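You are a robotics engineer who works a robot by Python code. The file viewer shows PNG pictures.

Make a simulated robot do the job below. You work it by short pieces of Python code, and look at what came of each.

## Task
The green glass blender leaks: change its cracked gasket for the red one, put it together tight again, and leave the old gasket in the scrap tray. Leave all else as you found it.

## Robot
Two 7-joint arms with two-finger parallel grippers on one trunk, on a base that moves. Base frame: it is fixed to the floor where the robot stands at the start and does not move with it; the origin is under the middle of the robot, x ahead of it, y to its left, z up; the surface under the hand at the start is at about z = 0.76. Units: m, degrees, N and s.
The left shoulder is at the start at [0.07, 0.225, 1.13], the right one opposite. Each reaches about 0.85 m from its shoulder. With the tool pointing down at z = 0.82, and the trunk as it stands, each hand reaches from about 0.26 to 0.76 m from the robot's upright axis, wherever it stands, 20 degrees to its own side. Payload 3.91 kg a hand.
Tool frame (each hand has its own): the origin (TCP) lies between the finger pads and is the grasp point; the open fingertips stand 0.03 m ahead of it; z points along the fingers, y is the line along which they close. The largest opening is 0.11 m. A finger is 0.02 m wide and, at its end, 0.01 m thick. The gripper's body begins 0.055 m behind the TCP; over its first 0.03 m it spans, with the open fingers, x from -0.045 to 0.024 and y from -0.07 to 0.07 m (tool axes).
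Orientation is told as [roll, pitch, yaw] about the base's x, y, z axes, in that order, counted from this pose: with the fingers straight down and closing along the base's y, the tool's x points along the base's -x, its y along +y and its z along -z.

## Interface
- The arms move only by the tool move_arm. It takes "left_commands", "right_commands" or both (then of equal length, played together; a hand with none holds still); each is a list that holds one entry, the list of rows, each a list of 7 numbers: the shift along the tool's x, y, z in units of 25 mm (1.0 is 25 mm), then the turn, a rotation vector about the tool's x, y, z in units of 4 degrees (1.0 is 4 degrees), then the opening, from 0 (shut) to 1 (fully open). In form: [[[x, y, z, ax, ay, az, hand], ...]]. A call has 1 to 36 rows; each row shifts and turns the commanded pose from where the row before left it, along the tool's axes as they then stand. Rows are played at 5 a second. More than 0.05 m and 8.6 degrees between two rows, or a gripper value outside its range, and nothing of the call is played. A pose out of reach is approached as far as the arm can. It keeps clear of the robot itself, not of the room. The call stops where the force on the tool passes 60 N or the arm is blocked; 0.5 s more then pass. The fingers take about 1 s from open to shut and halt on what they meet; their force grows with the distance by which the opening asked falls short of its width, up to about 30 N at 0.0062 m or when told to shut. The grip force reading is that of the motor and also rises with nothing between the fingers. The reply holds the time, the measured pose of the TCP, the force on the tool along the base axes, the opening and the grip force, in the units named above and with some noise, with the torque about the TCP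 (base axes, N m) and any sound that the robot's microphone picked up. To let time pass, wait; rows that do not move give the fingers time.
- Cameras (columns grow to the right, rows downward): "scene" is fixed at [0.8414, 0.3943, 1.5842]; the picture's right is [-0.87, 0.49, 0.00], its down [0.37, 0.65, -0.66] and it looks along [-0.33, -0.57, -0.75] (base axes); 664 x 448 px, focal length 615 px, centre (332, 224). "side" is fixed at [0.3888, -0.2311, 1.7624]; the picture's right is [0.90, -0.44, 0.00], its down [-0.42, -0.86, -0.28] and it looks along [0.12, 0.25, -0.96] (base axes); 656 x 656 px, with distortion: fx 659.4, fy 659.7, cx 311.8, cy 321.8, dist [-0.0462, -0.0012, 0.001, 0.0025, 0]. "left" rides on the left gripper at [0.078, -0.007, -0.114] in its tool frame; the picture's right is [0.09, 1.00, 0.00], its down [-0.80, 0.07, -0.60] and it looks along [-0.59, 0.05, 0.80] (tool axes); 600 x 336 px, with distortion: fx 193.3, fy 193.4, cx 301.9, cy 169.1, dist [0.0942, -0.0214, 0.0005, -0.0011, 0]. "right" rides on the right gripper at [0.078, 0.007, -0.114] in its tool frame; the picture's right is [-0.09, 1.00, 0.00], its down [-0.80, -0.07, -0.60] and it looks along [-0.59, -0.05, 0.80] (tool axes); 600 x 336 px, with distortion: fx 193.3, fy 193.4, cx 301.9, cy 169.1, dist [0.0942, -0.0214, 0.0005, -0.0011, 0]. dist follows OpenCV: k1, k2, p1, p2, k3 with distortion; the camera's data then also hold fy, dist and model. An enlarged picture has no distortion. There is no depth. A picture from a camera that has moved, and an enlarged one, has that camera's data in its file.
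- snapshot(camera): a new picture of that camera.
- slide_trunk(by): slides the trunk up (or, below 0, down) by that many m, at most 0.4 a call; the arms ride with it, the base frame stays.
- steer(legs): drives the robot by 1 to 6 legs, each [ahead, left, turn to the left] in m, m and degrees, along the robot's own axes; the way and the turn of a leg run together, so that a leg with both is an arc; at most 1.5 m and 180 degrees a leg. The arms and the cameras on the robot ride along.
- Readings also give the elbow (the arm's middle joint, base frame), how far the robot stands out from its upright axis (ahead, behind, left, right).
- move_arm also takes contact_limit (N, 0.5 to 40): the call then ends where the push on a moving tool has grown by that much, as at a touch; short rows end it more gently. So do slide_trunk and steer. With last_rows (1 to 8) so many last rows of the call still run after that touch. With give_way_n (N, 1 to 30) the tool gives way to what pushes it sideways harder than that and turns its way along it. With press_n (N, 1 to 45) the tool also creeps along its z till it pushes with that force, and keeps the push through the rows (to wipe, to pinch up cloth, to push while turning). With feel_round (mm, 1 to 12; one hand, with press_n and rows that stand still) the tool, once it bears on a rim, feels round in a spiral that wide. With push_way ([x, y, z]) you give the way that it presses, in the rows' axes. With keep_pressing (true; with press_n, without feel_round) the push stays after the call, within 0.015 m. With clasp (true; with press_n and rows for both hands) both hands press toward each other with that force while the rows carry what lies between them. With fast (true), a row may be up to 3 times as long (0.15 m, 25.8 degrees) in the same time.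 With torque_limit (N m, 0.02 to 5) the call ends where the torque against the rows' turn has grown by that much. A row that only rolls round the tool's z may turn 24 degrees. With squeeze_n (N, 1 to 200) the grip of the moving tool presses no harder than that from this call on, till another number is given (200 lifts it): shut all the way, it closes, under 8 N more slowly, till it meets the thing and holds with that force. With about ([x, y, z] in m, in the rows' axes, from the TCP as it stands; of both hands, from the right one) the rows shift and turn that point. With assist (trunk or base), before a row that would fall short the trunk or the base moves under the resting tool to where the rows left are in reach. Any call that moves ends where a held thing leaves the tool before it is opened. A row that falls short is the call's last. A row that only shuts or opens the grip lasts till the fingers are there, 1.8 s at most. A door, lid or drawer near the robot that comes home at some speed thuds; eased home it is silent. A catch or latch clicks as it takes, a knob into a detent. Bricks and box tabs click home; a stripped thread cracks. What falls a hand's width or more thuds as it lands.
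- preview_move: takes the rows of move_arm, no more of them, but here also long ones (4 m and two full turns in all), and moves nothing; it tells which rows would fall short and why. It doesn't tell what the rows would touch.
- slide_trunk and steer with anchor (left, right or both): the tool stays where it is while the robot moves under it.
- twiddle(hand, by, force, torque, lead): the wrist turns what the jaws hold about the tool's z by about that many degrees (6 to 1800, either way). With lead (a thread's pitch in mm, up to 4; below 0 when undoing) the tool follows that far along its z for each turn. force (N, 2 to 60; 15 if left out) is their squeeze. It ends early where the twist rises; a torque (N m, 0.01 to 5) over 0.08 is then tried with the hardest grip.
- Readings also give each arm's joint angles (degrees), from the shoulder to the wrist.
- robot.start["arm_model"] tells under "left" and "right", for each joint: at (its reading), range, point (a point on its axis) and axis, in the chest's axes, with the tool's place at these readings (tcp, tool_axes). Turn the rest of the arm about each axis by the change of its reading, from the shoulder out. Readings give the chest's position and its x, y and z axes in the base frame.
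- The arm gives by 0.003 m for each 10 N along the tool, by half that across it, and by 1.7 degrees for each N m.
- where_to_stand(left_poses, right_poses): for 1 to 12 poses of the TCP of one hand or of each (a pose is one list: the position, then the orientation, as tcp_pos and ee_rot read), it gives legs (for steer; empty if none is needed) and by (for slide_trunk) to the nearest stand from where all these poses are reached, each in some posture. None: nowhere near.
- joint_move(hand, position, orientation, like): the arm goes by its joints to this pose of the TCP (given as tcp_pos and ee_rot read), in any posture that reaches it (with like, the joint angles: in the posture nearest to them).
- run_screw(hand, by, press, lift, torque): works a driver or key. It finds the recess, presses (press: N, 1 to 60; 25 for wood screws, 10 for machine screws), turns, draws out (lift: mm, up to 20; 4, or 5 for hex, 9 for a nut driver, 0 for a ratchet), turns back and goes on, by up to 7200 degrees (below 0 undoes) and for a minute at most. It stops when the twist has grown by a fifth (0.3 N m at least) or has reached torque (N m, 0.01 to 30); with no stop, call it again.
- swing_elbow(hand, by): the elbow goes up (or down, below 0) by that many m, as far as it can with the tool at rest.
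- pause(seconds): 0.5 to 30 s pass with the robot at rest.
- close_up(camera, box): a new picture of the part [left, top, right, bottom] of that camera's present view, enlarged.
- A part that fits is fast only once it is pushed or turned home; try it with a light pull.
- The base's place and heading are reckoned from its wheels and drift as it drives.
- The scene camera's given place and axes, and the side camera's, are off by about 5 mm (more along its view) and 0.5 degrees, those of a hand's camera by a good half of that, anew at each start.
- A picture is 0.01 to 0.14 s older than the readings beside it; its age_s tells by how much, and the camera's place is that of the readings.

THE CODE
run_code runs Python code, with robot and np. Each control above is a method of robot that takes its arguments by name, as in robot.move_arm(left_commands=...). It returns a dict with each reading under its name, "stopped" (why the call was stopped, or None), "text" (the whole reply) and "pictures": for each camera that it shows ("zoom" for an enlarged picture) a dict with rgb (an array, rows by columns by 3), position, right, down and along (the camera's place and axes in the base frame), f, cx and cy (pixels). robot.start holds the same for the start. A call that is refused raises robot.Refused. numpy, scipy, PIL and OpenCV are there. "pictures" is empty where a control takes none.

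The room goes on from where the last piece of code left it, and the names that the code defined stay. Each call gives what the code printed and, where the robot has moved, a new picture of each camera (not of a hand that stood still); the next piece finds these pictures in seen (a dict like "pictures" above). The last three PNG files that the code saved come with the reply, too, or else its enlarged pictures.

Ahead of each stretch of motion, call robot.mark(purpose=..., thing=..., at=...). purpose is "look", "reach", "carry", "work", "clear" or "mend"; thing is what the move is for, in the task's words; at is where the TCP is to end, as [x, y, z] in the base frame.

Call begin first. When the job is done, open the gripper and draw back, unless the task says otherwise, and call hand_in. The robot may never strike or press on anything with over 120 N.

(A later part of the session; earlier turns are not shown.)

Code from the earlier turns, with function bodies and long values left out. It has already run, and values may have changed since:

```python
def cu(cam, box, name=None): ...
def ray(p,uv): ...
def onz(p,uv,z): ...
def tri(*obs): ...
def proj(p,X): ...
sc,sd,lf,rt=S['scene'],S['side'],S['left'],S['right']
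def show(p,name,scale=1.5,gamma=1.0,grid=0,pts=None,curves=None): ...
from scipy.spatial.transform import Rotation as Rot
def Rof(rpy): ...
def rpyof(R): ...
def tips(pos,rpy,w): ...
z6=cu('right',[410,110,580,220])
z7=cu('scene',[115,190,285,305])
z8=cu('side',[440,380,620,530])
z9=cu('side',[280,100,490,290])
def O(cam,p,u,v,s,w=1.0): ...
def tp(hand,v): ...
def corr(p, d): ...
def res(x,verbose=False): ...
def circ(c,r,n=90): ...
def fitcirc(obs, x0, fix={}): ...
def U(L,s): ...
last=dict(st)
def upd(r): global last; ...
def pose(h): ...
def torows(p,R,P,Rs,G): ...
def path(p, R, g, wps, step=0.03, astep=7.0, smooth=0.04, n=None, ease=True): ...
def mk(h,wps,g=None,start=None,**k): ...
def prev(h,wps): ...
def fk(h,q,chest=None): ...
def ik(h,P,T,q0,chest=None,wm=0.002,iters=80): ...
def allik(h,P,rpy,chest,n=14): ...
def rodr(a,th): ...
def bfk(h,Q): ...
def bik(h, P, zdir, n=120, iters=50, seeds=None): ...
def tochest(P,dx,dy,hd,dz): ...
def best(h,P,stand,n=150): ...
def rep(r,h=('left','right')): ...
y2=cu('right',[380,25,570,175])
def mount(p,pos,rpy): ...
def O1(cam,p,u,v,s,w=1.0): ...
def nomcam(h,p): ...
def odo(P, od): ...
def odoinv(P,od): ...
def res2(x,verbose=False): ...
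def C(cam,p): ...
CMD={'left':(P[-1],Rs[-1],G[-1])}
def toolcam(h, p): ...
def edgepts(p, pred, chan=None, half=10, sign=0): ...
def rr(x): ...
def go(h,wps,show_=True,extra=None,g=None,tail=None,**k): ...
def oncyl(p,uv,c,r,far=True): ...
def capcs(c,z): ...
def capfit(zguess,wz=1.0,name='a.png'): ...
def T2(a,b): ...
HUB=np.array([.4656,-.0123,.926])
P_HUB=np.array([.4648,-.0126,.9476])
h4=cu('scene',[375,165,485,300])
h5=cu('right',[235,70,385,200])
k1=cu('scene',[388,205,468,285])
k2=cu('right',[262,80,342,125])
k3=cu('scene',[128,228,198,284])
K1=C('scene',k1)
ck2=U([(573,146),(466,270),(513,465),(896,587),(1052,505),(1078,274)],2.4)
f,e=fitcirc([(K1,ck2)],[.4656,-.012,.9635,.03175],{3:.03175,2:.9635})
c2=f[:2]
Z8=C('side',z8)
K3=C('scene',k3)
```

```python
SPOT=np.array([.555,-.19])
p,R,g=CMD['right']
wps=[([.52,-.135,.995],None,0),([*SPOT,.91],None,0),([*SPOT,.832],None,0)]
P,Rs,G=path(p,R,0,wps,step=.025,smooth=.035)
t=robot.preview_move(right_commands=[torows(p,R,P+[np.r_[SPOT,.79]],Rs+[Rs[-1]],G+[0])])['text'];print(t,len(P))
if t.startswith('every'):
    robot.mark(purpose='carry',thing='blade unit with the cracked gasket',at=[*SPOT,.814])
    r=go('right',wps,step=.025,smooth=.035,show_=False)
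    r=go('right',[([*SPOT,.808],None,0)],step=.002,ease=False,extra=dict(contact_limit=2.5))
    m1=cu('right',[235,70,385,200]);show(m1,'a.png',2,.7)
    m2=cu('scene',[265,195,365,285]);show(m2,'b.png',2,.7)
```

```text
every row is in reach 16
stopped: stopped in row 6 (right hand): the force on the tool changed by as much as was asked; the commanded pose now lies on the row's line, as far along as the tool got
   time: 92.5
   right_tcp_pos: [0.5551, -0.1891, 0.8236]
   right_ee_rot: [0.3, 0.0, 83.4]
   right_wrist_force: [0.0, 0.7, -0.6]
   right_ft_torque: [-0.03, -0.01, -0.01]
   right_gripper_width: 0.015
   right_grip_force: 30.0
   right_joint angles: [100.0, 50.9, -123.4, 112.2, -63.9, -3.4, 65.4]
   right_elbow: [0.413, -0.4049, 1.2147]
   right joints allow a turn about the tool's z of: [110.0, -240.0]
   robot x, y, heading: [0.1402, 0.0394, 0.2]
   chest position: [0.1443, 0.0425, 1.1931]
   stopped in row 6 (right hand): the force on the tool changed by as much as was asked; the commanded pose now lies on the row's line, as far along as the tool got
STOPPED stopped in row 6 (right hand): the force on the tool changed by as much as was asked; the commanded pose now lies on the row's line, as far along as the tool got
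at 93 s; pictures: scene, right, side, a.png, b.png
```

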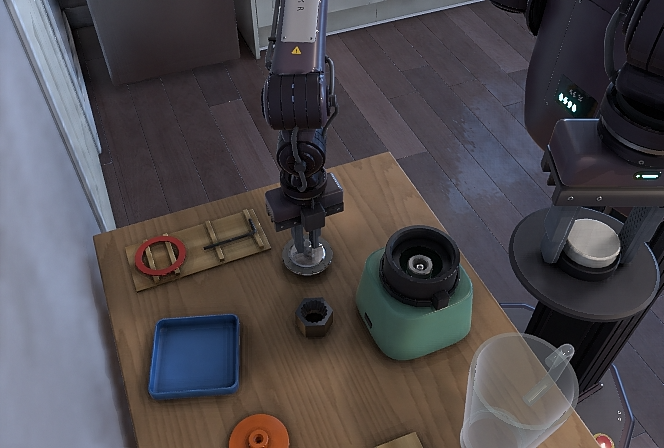

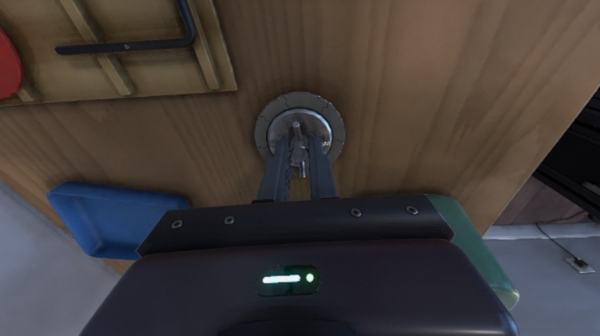

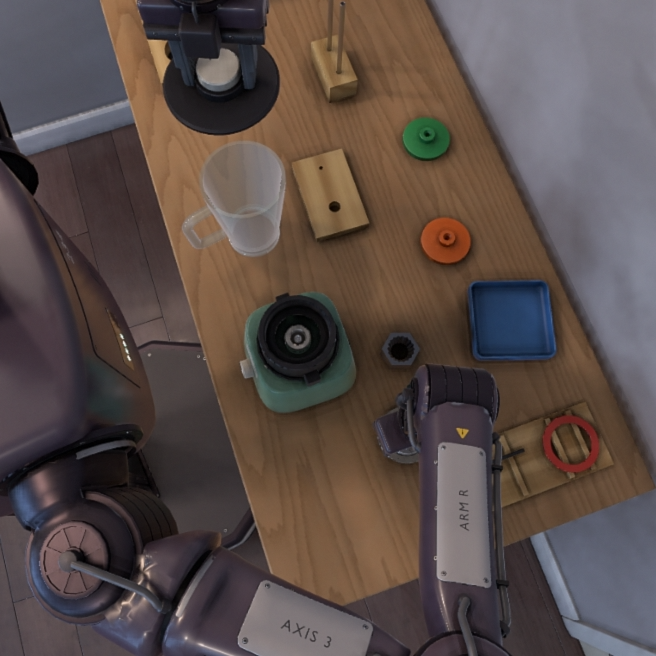

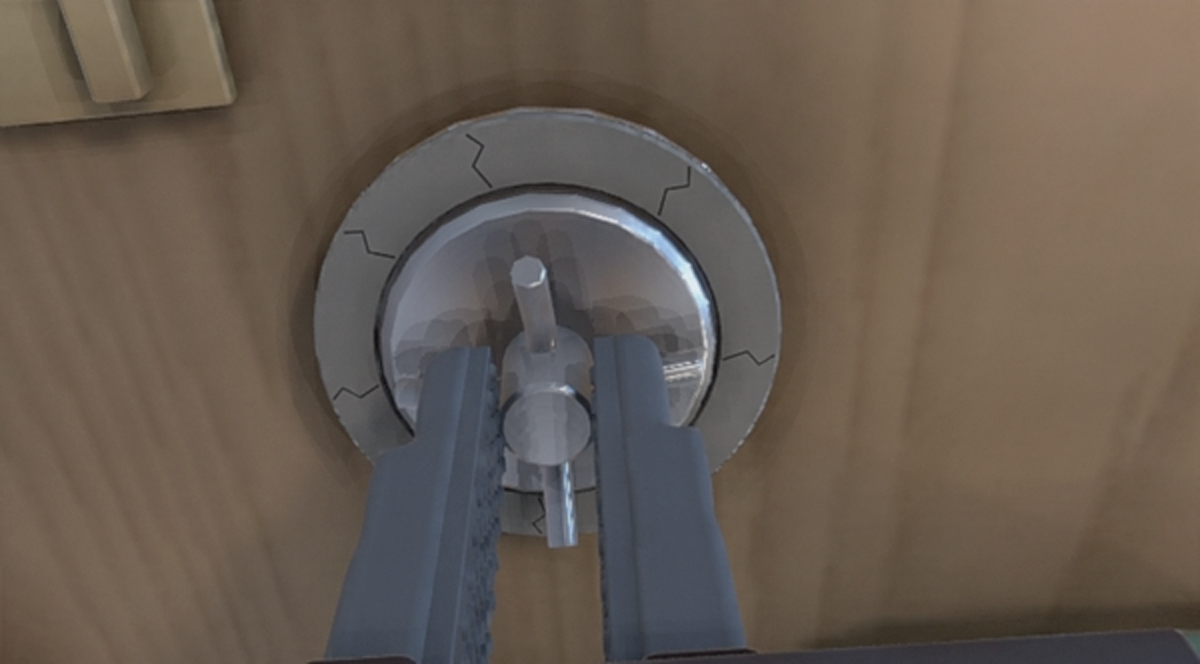

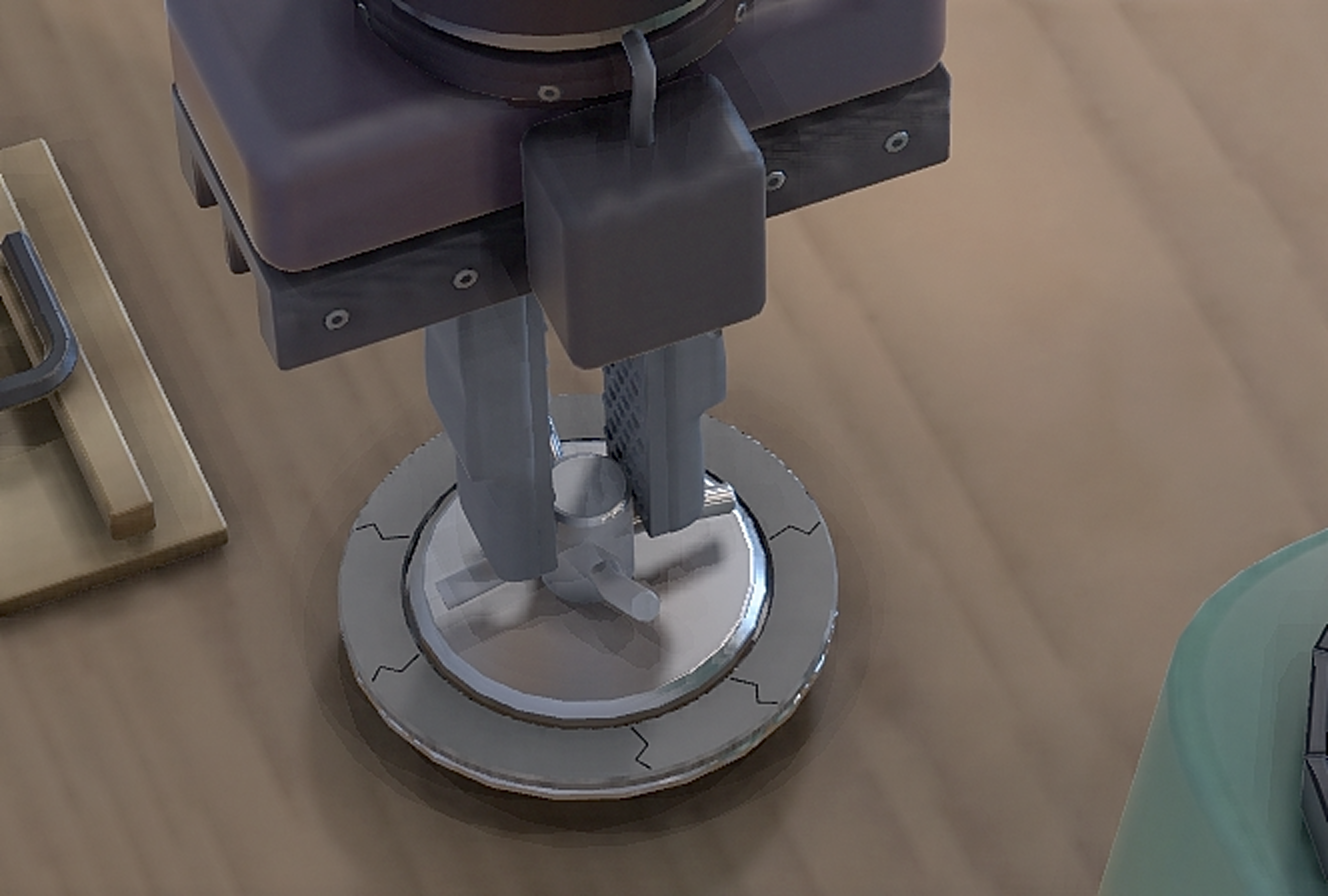

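```python
r=rep(robot.move_arm(right_commands=[[[0,0,.03,0,0,0,0],[0]*7,[0]*7,[0]*7]]),('right',))
m1=cu('right',[235,70,385,200]);M1=toolcam('right',m1)
ckR=U([(490,186),(394,257),(378,386),(660,214),(723,359),(541,494)],2)
print(fitcirc([(M1,ckR)],[0,0,.0466,.03175],{3:.03175}))
print(fitcirc([(M1,U([(315,330),(779,330),(548,116),(372,460),(716,468)],2))],[0,0,.0466,.0414],{3:.0414}))
def ftips(w): return [[x,s*w/2,.03] for s in(-1,1) for x in(-.01,.01)]
show(M1,'a.png',2,.7,pts=ftips(.0155))
```

```text
stopped: None
   time: 93.4
   right_tcp_pos: [0.555, -0.189, 0.8235]
   right_ee_rot: [0.2, 0.0, 83.4]
   right_wrist_force: [0.5, -0.9, 1.9]
   right_mean force: [-0.02, -0.66, 2.29]
   right_ft_torque: [-0.06, 0.0, 0.0]
   right_gripper_width: 0.015
   right_grip_force: 29.6
   right_joint angles: [99.9, 50.8, -123.4, 112.1, -63.9, -3.5, 65.5]
   right_elbow: [0.4133, -0.4055, 1.2147]
   right joints allow a turn about the tool's z of: [110.0, -240.0]
   robot x, y, heading: [0.1402, 0.0394, 0.2]
   chest position: [0.1439, 0.0426, 1.1932]
(array([-0.0014, -0.0003,  0.0475,  0.0318]), array([-0.1, -0.1,  0.3,  0. ,  0.1, -0.2]))
(array([-0.0014, -0.0003,  0.0474,  0.0414]), array([ 0.1,  0.1, -0.1, -0. , -0.1]))
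at 93 s; pictures: scene, side, a.png
```

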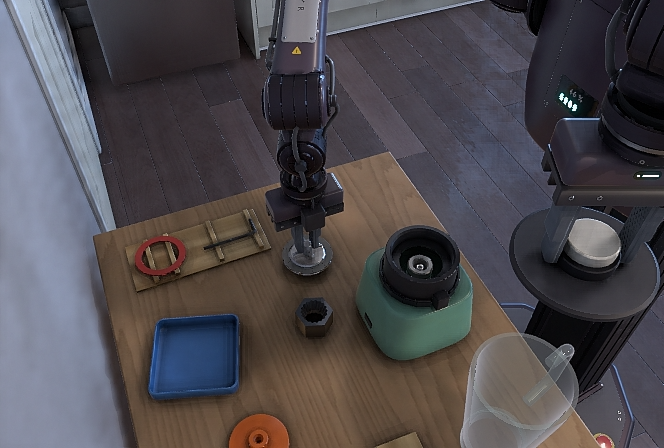

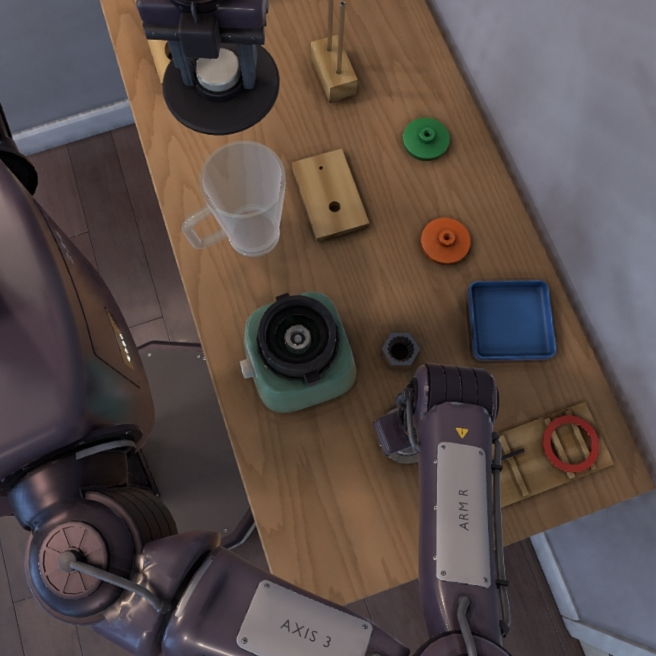

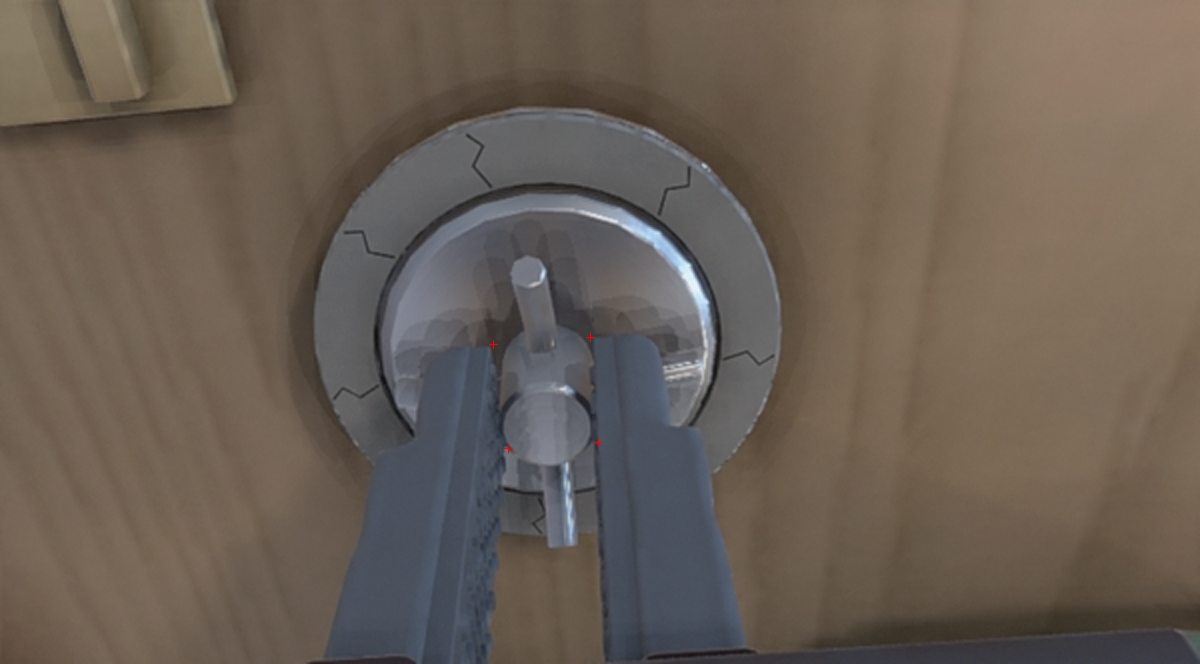

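```python
p=np.array([.555,-.189,.8235-.0007]);R=Rof([.2,0,83.4]);CMD['right']=(p,R,0)
P_SET=p.copy();R_SET=R.copy()
robot.mark(purpose='reach',thing='cracked gasket',at=[.555,-.188,.8045])
tg=p+R@np.array([-.001,0,.0183])
P=[p+[0,0,.0005],p+[0,0,.0005]]+[p+(tg-p)*k for k in(.3,.65,.9,1,1)];G=[.82]*7
r=rep(robot.move_arm(right_commands=[torows(p,R,P,[R]*7,G)]),('right',));CMD['right']=(tg,R,.82)
m3=cu('right',[215,75,385,190]);M3=toolcam('right',m3)
show(M3,'a.png',2.2,.7,pts=ftips(last['right_gripper_width']),curves=[circ([-.0003,-.0003,.028],.0414)])
m4=cu('scene',[268,228,348,284]);show(m4,'b.png',2.2,.7)
```

```text
stopped: None
   time: 95.8
   right_tcp_pos: [0.5554, -0.1903, 0.805]
   right_ee_rot: [0.1, 0.1, 83.4]
   right_wrist_force: [-0.6, 0.7, 0.2]
   right_ft_torque: [0.01, 0.01, 0.01]
   right_gripper_width: 0.0907
   right_grip_force: 0.0
   right_joint angles: [97.3, 50.0, -123.9, 110.4, -61.8, -5.2, 64.6]
   right_elbow: [0.4157, -0.3997, 1.2083]
   right joints allow a turn about the tool's z of: [110.0, -240.0]
   robot x, y, heading: [0.1402, 0.0394, 0.2]
   chest position: [0.1441, 0.0425, 1.1931]
at 96 s; pictures: scene, right, side, a.png, b.png
```

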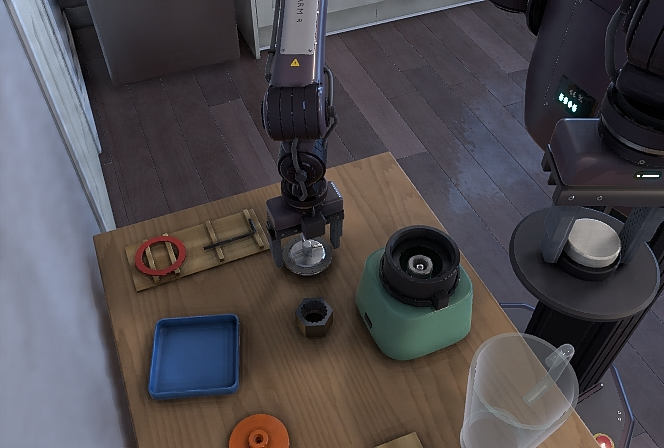

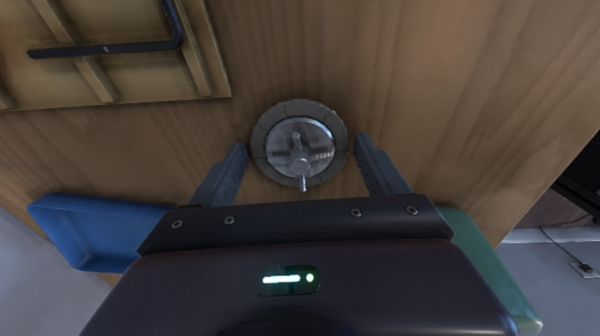

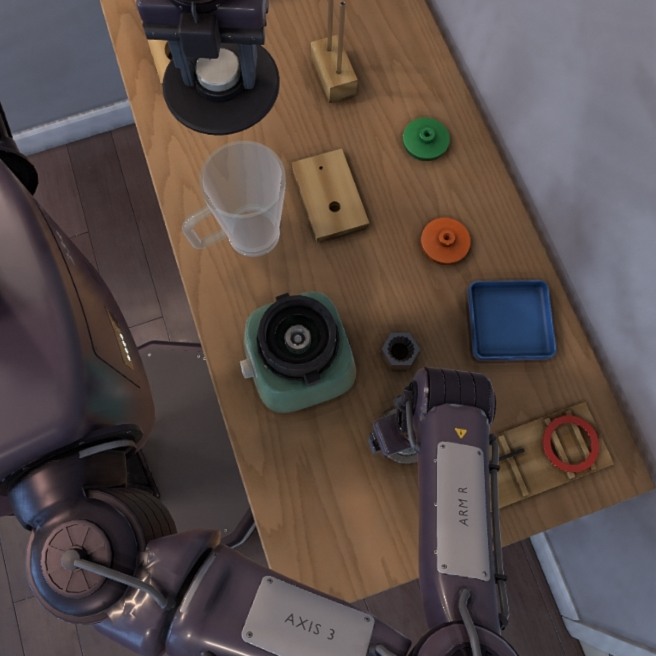

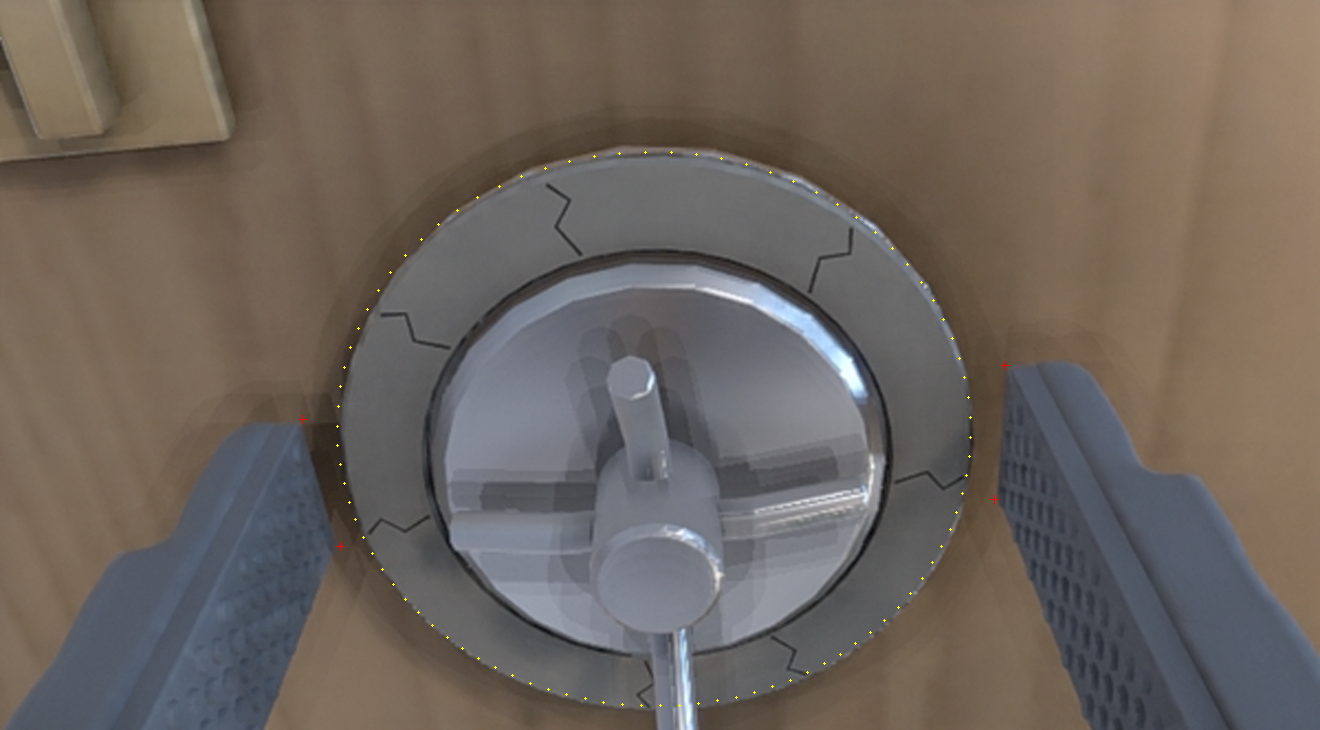

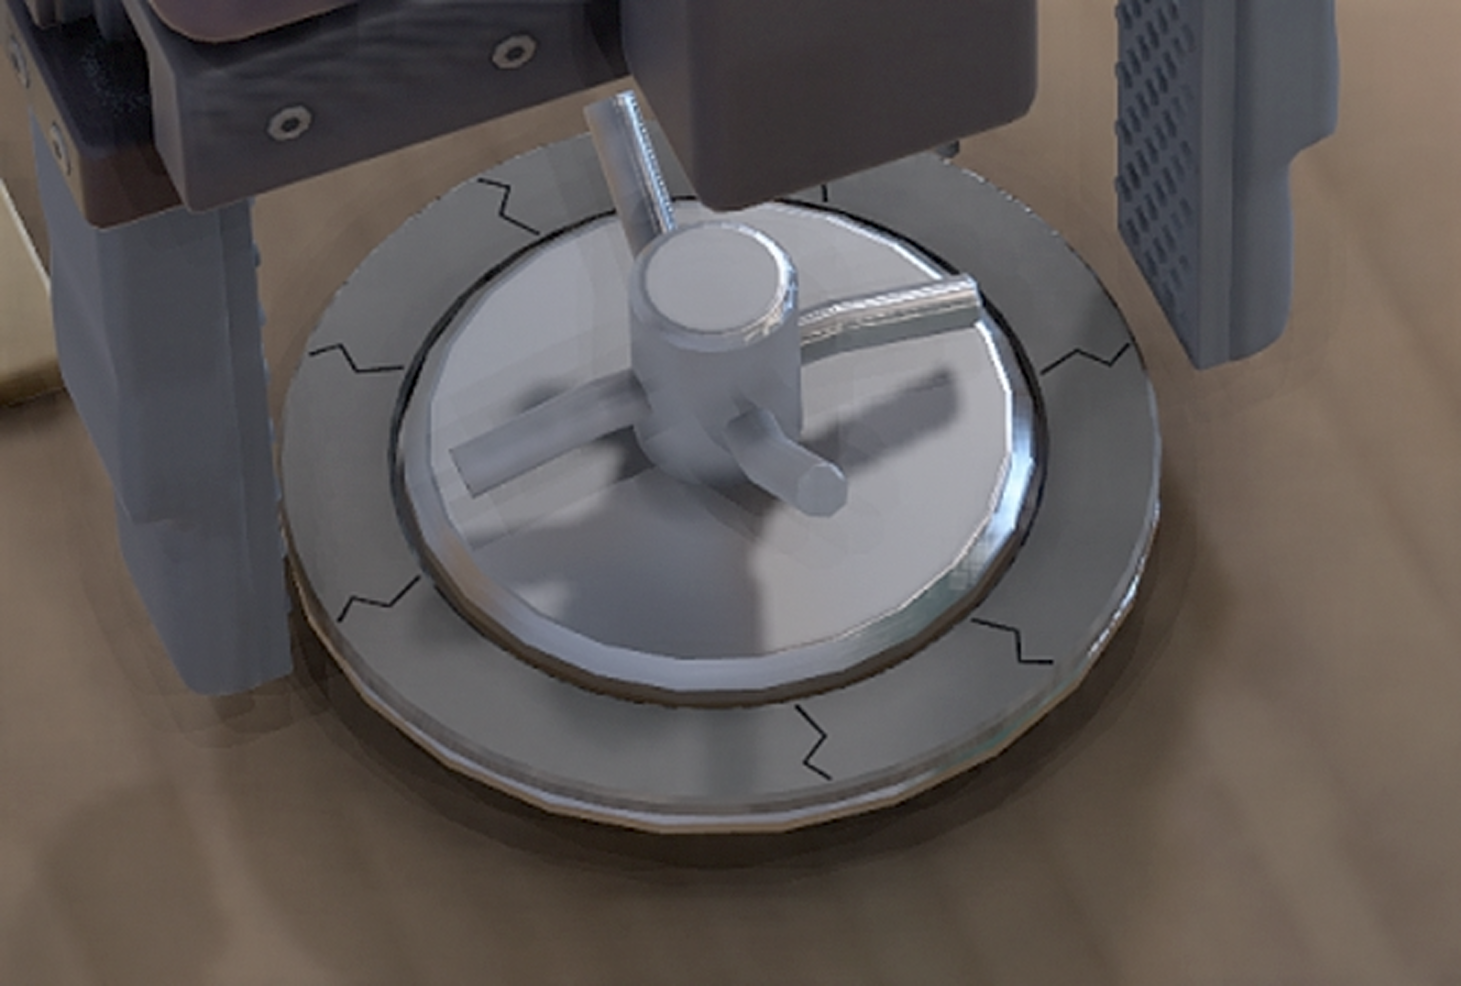

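```python
A_=C('scene',m4);B_=C('right',m3)
def T3(a,b): return tri((A_,U([a],2.2)[0]),(B_,U([b],2.2)[0]))
for n,a,b in [('tipR-',(1199,369),(1000,497)),('tipR+',(1117,232),(1006,366)),('tipL-',(292,676),(335,546)),('c',(1042,373),(895,483)),('c',(403,368),(449,348)),('c',(418,577),(429,517)),('c',(797,706),(646,661)),('c',(972,620),(772,637)),('c',(538,232),(580,254))]: print(n,T3(a,b))
print(fitcirc([(M3,U([(895,483),(449,348),(429,517),(646,661),(772,637),(580,254),(809,291)],2.2))],[0,0,.028,.03175],{3:.03175}))
```

```text
tipR- (array([ 0.5116, -0.1753,  0.7773]), [0.0002, 0.0002])
tipR+ (array([ 0.5098, -0.1943,  0.7768]), [0.0003, 0.0003])
tipL- (array([ 0.6023, -0.1856,  0.7767]), [0.0004, 0.0004])
c (array([ 0.5253, -0.1813,  0.7788]), [0.0002, 0.0002])
c (array([ 0.5772, -0.2117,  0.7789]), [0.0003, 0.0003])
c (array([ 0.5874, -0.1887,  0.7787]), [0.0004, 0.0004])
c (array([ 0.5641, -0.1582,  0.7784]), [0.0001, 0.0001])
c (array([ 0.5452, -0.1589,  0.7785]), [0.0, 0.0])
c (array([ 0.5585, -0.2201,  0.7792]), [0.0002, 0.0002])
(array([-0.0014,  0.0001,  0.0282,  0.0318]), array([-0.1, -0.1, -0. ,  0. ,  0.1,  0.1,  0. ]))
at 96 s; pictures: none, as the robot has not moved
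```

```python
p,R,g=CMD['right'];P_GASK=p.copy()
r=rep(robot.move_arm(right_commands=[[[0,0,0,0,0,0,0]]*2],squeeze_n=9),('right',));CMD['right']=(p,R,0)
robot.mark(purpose='carry',thing='cracked gasket',at=[.78,-.11,.80])
r=go('right',[(p+[0,0,.045],None,0)],step=.008)
m5=cu('scene',[258,190,358,290]);show(m5,'a.png',2,.7)
m6=cu('right',[215,75,385,190]);show(m6,'b.png',2,.7)
```

```text
stopped: None
   time: 97.2
   right_tcp_pos: [0.5552, -0.1904, 0.8053]
   right_ee_rot: [0.3, 0.0, 83.5]
   right_wrist_force: [-0.6, -0.5, 0.2]
   right_mean force: [0.12, 0.02, -0.04]
   right_ft_torque: [-0.02, -0.01, 0.0]
   right_gripper_width: 0.0831
   right_grip_force: 8.4
   right_joint angles: [97.3, 50.0, -123.8, 110.3, -61.9, -4.9, 64.5]
   right_elbow: [0.4157, -0.3997, 1.2083]
   right joints allow a turn about the tool's z of: [110.0, -240.0]
   robot x, y, heading: [0.1402, 0.0394, 0.2]
   chest position: [0.1441, 0.0425, 1.1931]
stopped: None
   time: 99.3
   right_tcp_pos: [0.5561, -0.1895, 0.8507]
   right_ee_rot: [0.3, 0.0, 83.5]
   right_wrist_force: [-0.3, -0.8, -0.2]
   right_ft_torque: [0.0, 0.0, -0.02]
   right_gripper_width: 0.0831
   right_grip_force: 8.1
   right_joint angles: [102.4, 52.4, -120.7, 114.3, -68.0, -1.5, 66.4]
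   right_elbow: [0.4084, -0.4079, 1.2257]
   right joints allow a turn about the tool's z of: [110.0, -240.0]
   robot x, y, heading: [0.1402, 0.0394, 0.2]
   chest position: [0.1441, 0.0426, 1.1931]
at 99 s; pictures: scene, right, side, a.png, b.png
```

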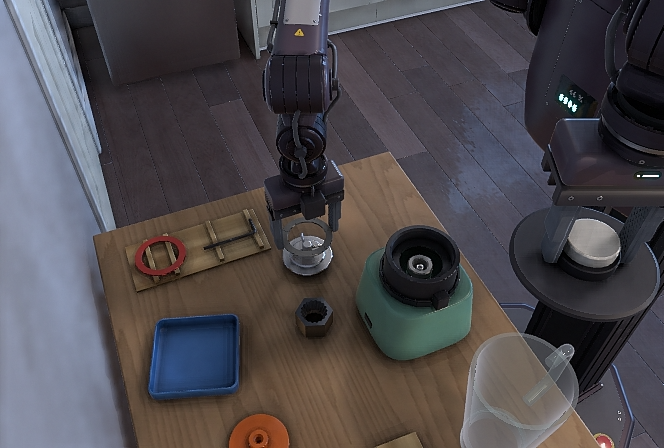

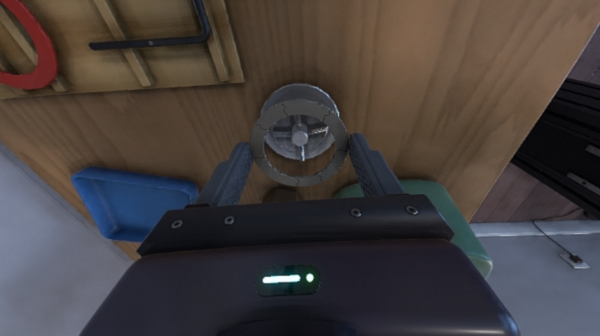

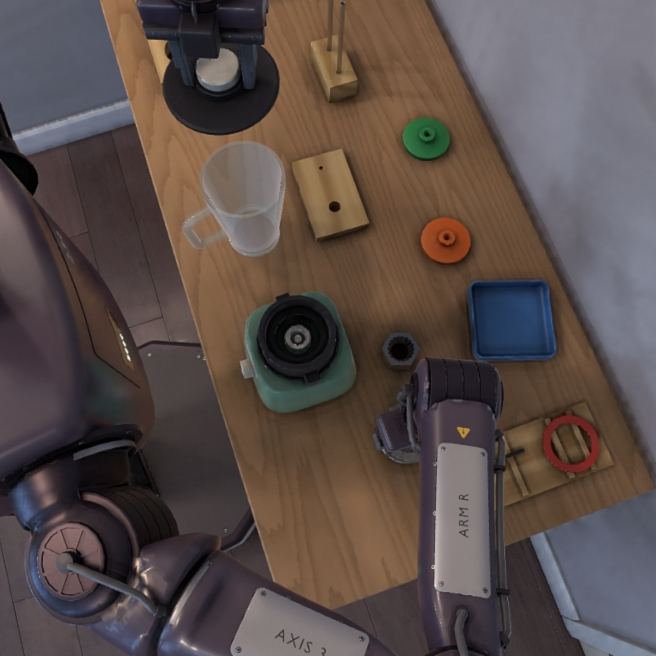

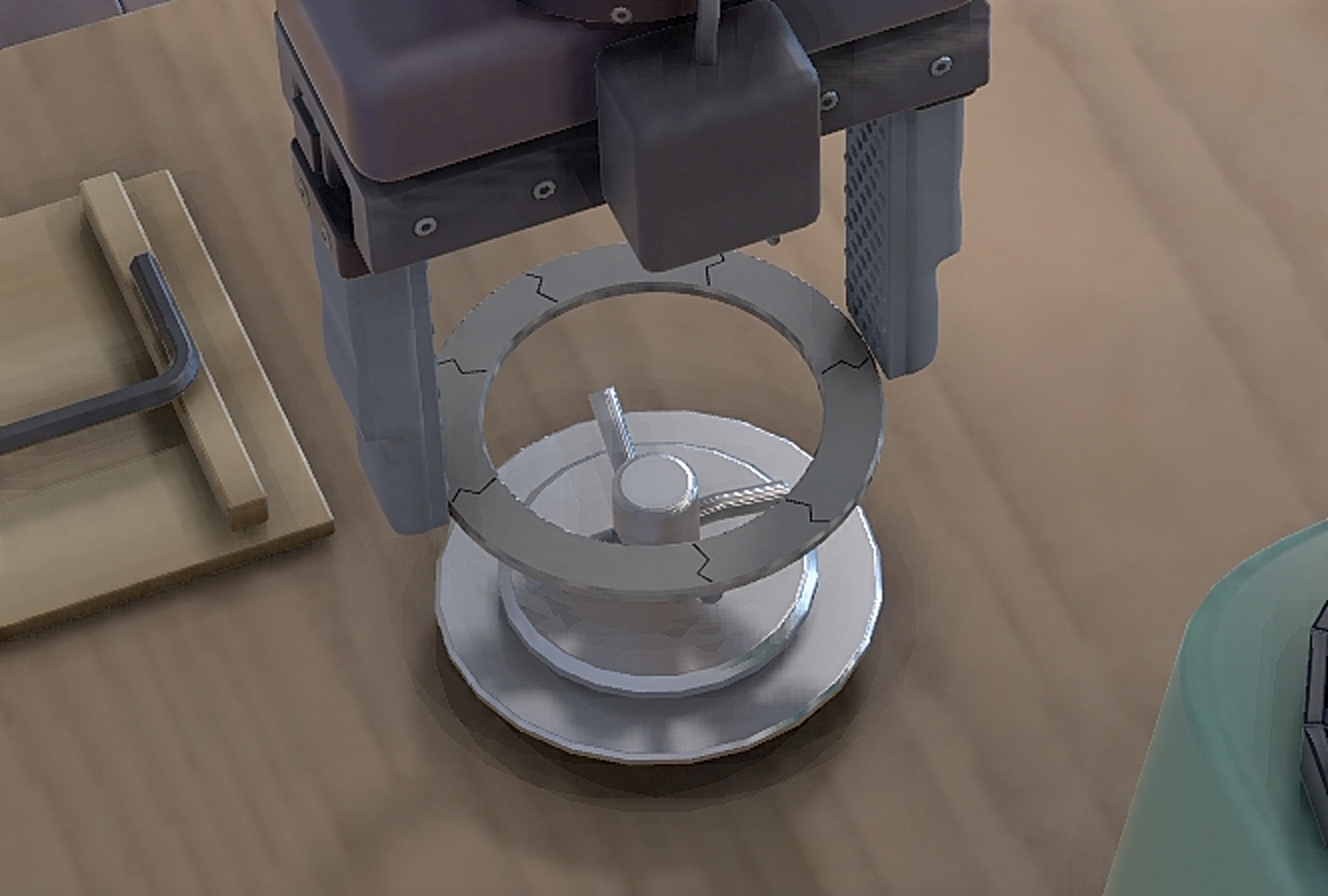

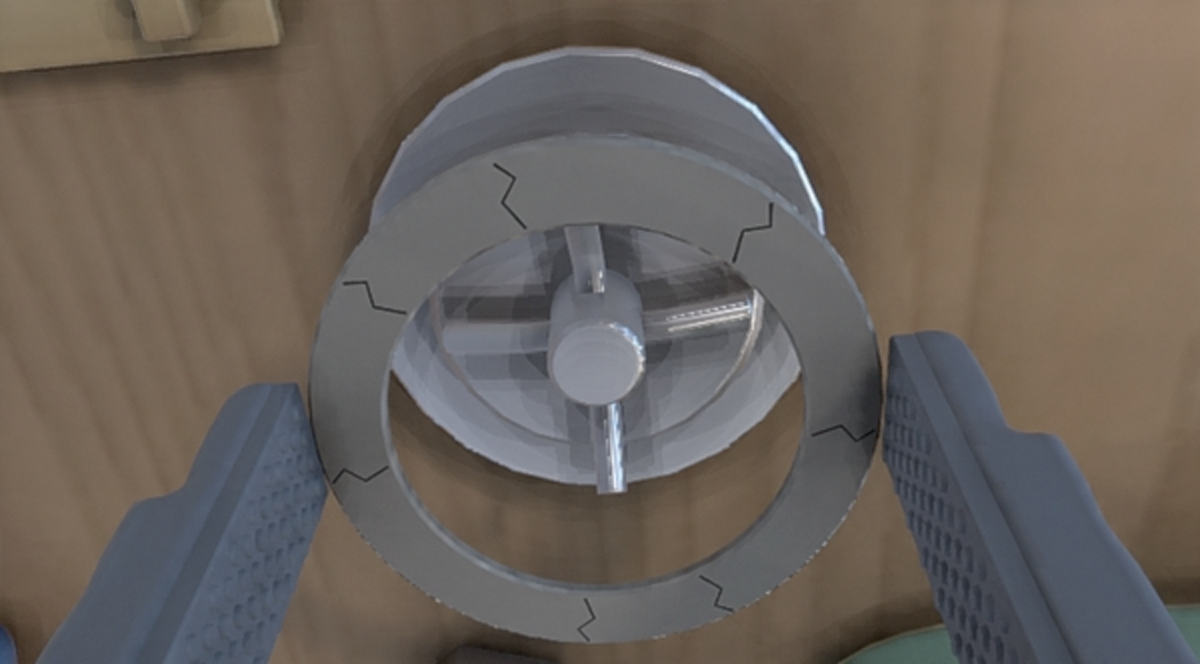

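```python
t1=cu('scene',[135,305,255,410]);t2=cu('side',[455,265,570,380])
T1=C('scene',t1);T2_=C('side',t2)
def sq(c,a,h,z,n=20):
    Rz=Rot.from_euler('z',a,degrees=True).as_matrix()[:2,:2];t=np.linspace(-h,h,n)
    q=np.r_[np.c_[t,0*t+h],np.c_[t,0*t-h],np.c_[0*t+h,t],np.c_[0*t-h,t]]@Rz.T+c
    return np.c_[q,np.full(len(q),z)]
cs=[sq([.786,-.108],-25.5,.065,.78),circ([.786,-.108,.765],.0415)]
show(T1,'a.png',1.5,.8,curves=cs);show(T2_,'b.png',1.3,.8,curves=cs)
```

```text
at 99 s; pictures: a.png, b.png
```

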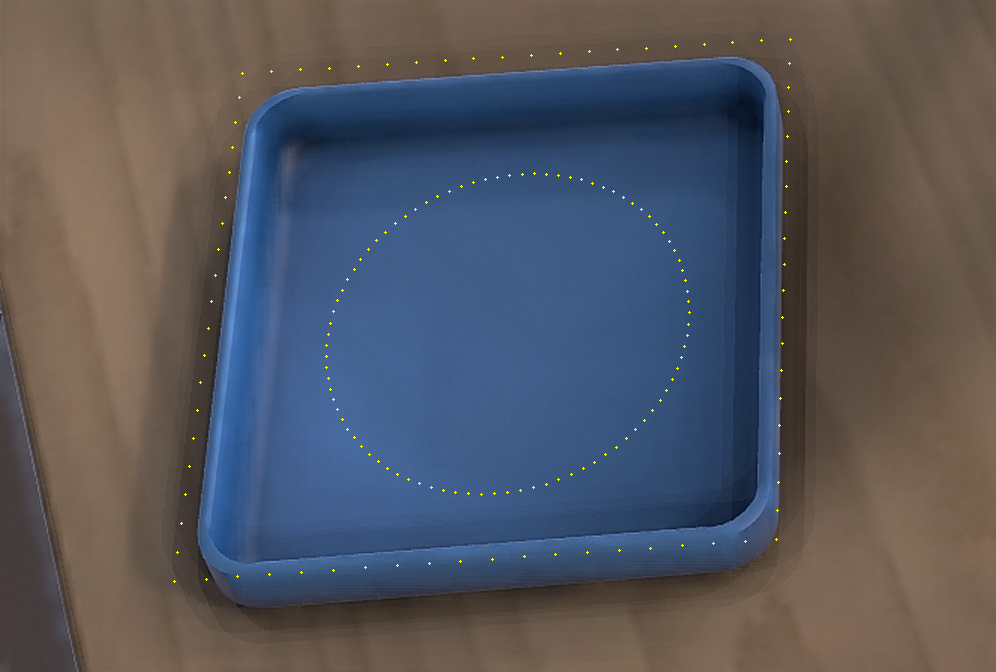

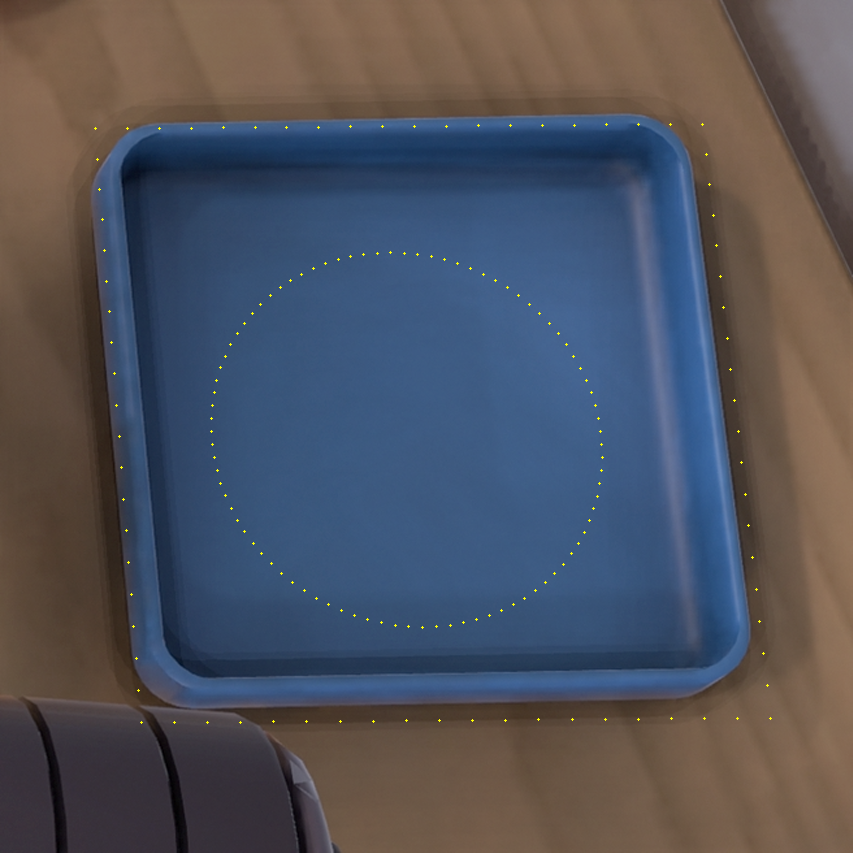

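```python
TR_=np.array([.7845,-.1058])
p,R,g=CMD['right']
wps=[([*TR_,.853],[0,0,105],0),([*TR_,.806],None,0)]
P,Rs,G=path(p,R,0,wps,step=.024,smooth=.025)
t=robot.preview_move(right_commands=[torows(p,R,P+[np.r_[TR_,.793]],Rs+[Rs[-1]],G+[0])])['text'];print(t,len(P),np.round(P[-6:],3))
if t.startswith('every'):
    robot.mark(purpose='carry',thing='cracked gasket',at=[*TR_,.797])
    r=go('right',wps,step=.024,smooth=.025)
    r=go('right',[([*TR_,.7945],None,0)],step=.0025,ease=False,extra=dict(contact_limit=2.5))
    t3=cu('right',[180,40,420,210]);show(t3,'a.png',2,.8)
```

```text
every row is in reach 15 [[ 0.745 -0.12   0.852]
 [ 0.764 -0.113  0.852]
 [ 0.778 -0.108  0.846]
 [ 0.784 -0.106  0.831]
 [ 0.784 -0.106  0.814]
 [ 0.784 -0.106  0.806]]
stopped: None
   time: 103.5
   right_tcp_pos: [0.7863, -0.1094, 0.8096]
   right_ee_rot: [-0.5, 0.1, 104.6]
   right_wrist_force: [-0.2, 0.1, -0.1]
   right_ft_torque: [-0.02, 0.0, 0.02]
   right_gripper_width: 0.0831
   right_grip_force: 8.6
   right_joint angles: [87.6, 3.4, -128.6, 35.3, -62.4, 28.7, 25.8]
   right_elbow: [0.5132, -0.1803, 1.1683]
   right joints allow a turn about the tool's z of: [170.0, -210.0]
   robot x, y, heading: [0.1402, 0.0394, 0.2]
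   chest position: [0.1454, 0.0408, 1.1942]
stopped: None
   time: 105.0
   right_tcp_pos: [0.7849, -0.1076, 0.7957]
   right_ee_rot: [-0.5, 0.1, 104.6]
   right_wrist_force: [-0.1, -0.7, -0.4]
   right_ft_torque: [0.02, 0.0, 0.0]
   right_gripper_width: 0.0831
   right_grip_force: 8.2
   right_joint angles: [86.0, 2.7, -129.1, 33.8, -61.5, 28.7, 25.8]
   right_elbow: [0.5103, -0.1778, 1.1635]
   right joints allow a turn about the tool's z of: [160.0, -210.0]
   robot x, y, heading: [0.1402, 0.0394, 0.2]
   chest position: [0.1454, 0.041, 1.1942]
at 105 s; pictures: scene, right, side, a.png
```

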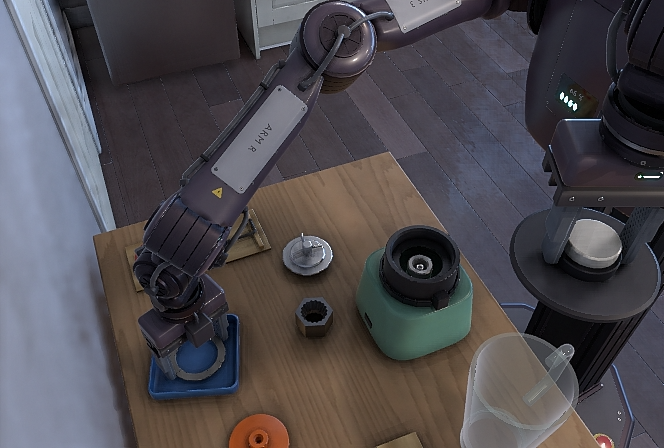

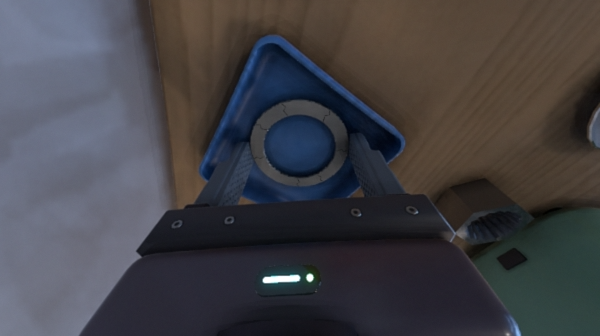

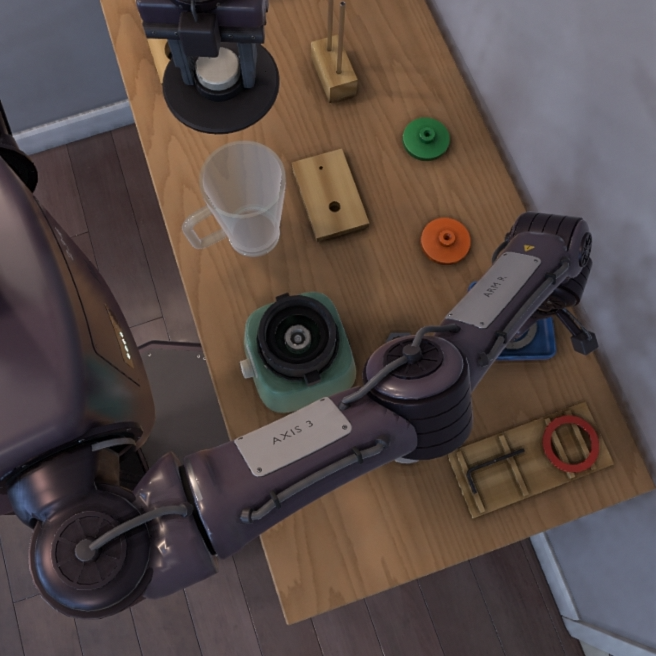

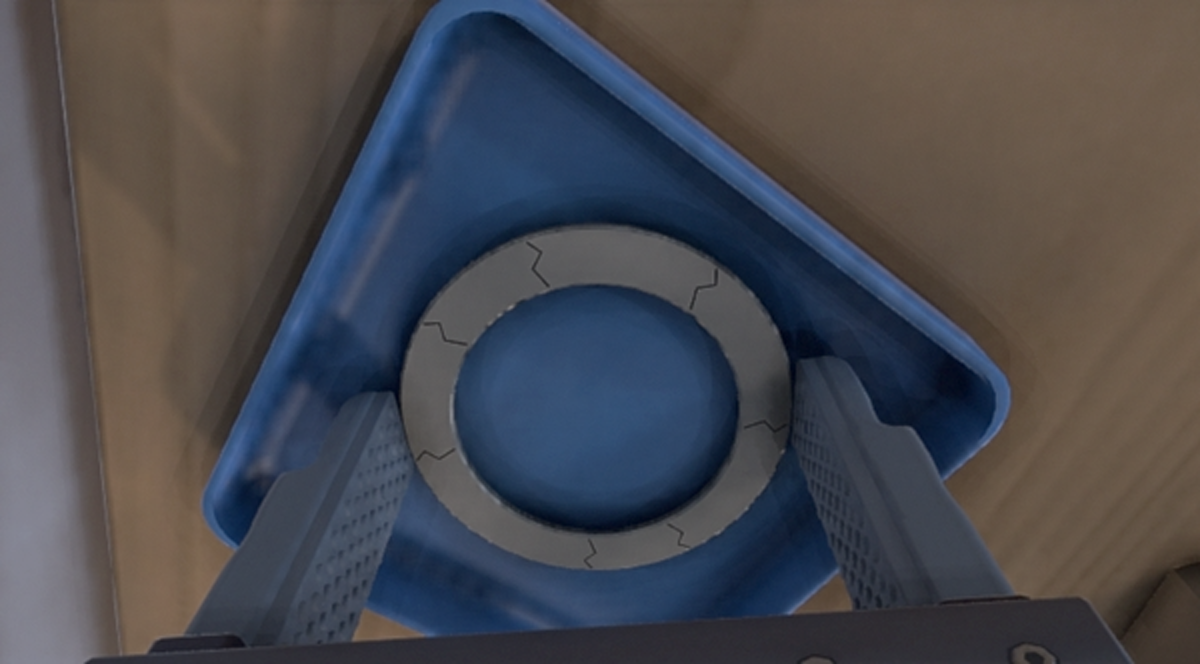

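```python
robot.mark(purpose='clear',thing='cracked gasket',at=[.7845,-.106,.835])
p,R,g=CMD['right']
r=upd(robot.move_arm(right_commands=[[[0,0,0,0,0,0,.84]]]));CMD['right']=(p,R,.84)
robot.mark(purpose='reach',thing='red gasket',at=[.769,-.308,.8065])
RG=np.array([.7688,-.307])
r=go('right',[([*TR_,.845],None,.84),([*RG,.845],[0,0,83.6],.86),([*RG,.822],None,.86)],step=.024,smooth=.02)
n1=cu('right',[215,65,385,190]);N1=toolcam('right',n1)
show(N1,'a.png',2.2,.8,pts=ftips(last['right_gripper_width']),curves=[circ([0,0,.0445],.0414),circ([0,0,.0445],.0305)])
n2=cu('scene',[118,215,208,290]);show(n2,'b.png',2.2,.8)
```

```text
stopped: None
   time: 110.4
   right_tcp_pos: [0.7684, -0.3099, 0.8255]
   right_ee_rot: [-0.1, -0.2, 83.6]
   right_wrist_force: [0.1, 0.4, -0.8]
   right_ft_torque: [-0.01, 0.02, 0.03]
   right_gripper_width: 0.0943
   right_grip_force: 0.0
   right_joint angles: [89.7, 27.7, -123.3, 41.7, -65.7, 24.3, 26.0]
   right_elbow: [0.4855, -0.3074, 1.1819]
   right joints allow a turn about the tool's z of: [170.0, -210.0]
   robot x, y, heading: [0.1402, 0.0394, 0.2]
   chest position: [0.1458, 0.0409, 1.1951]
at 110 s; pictures: scene, right, side, a.png, b.png
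```

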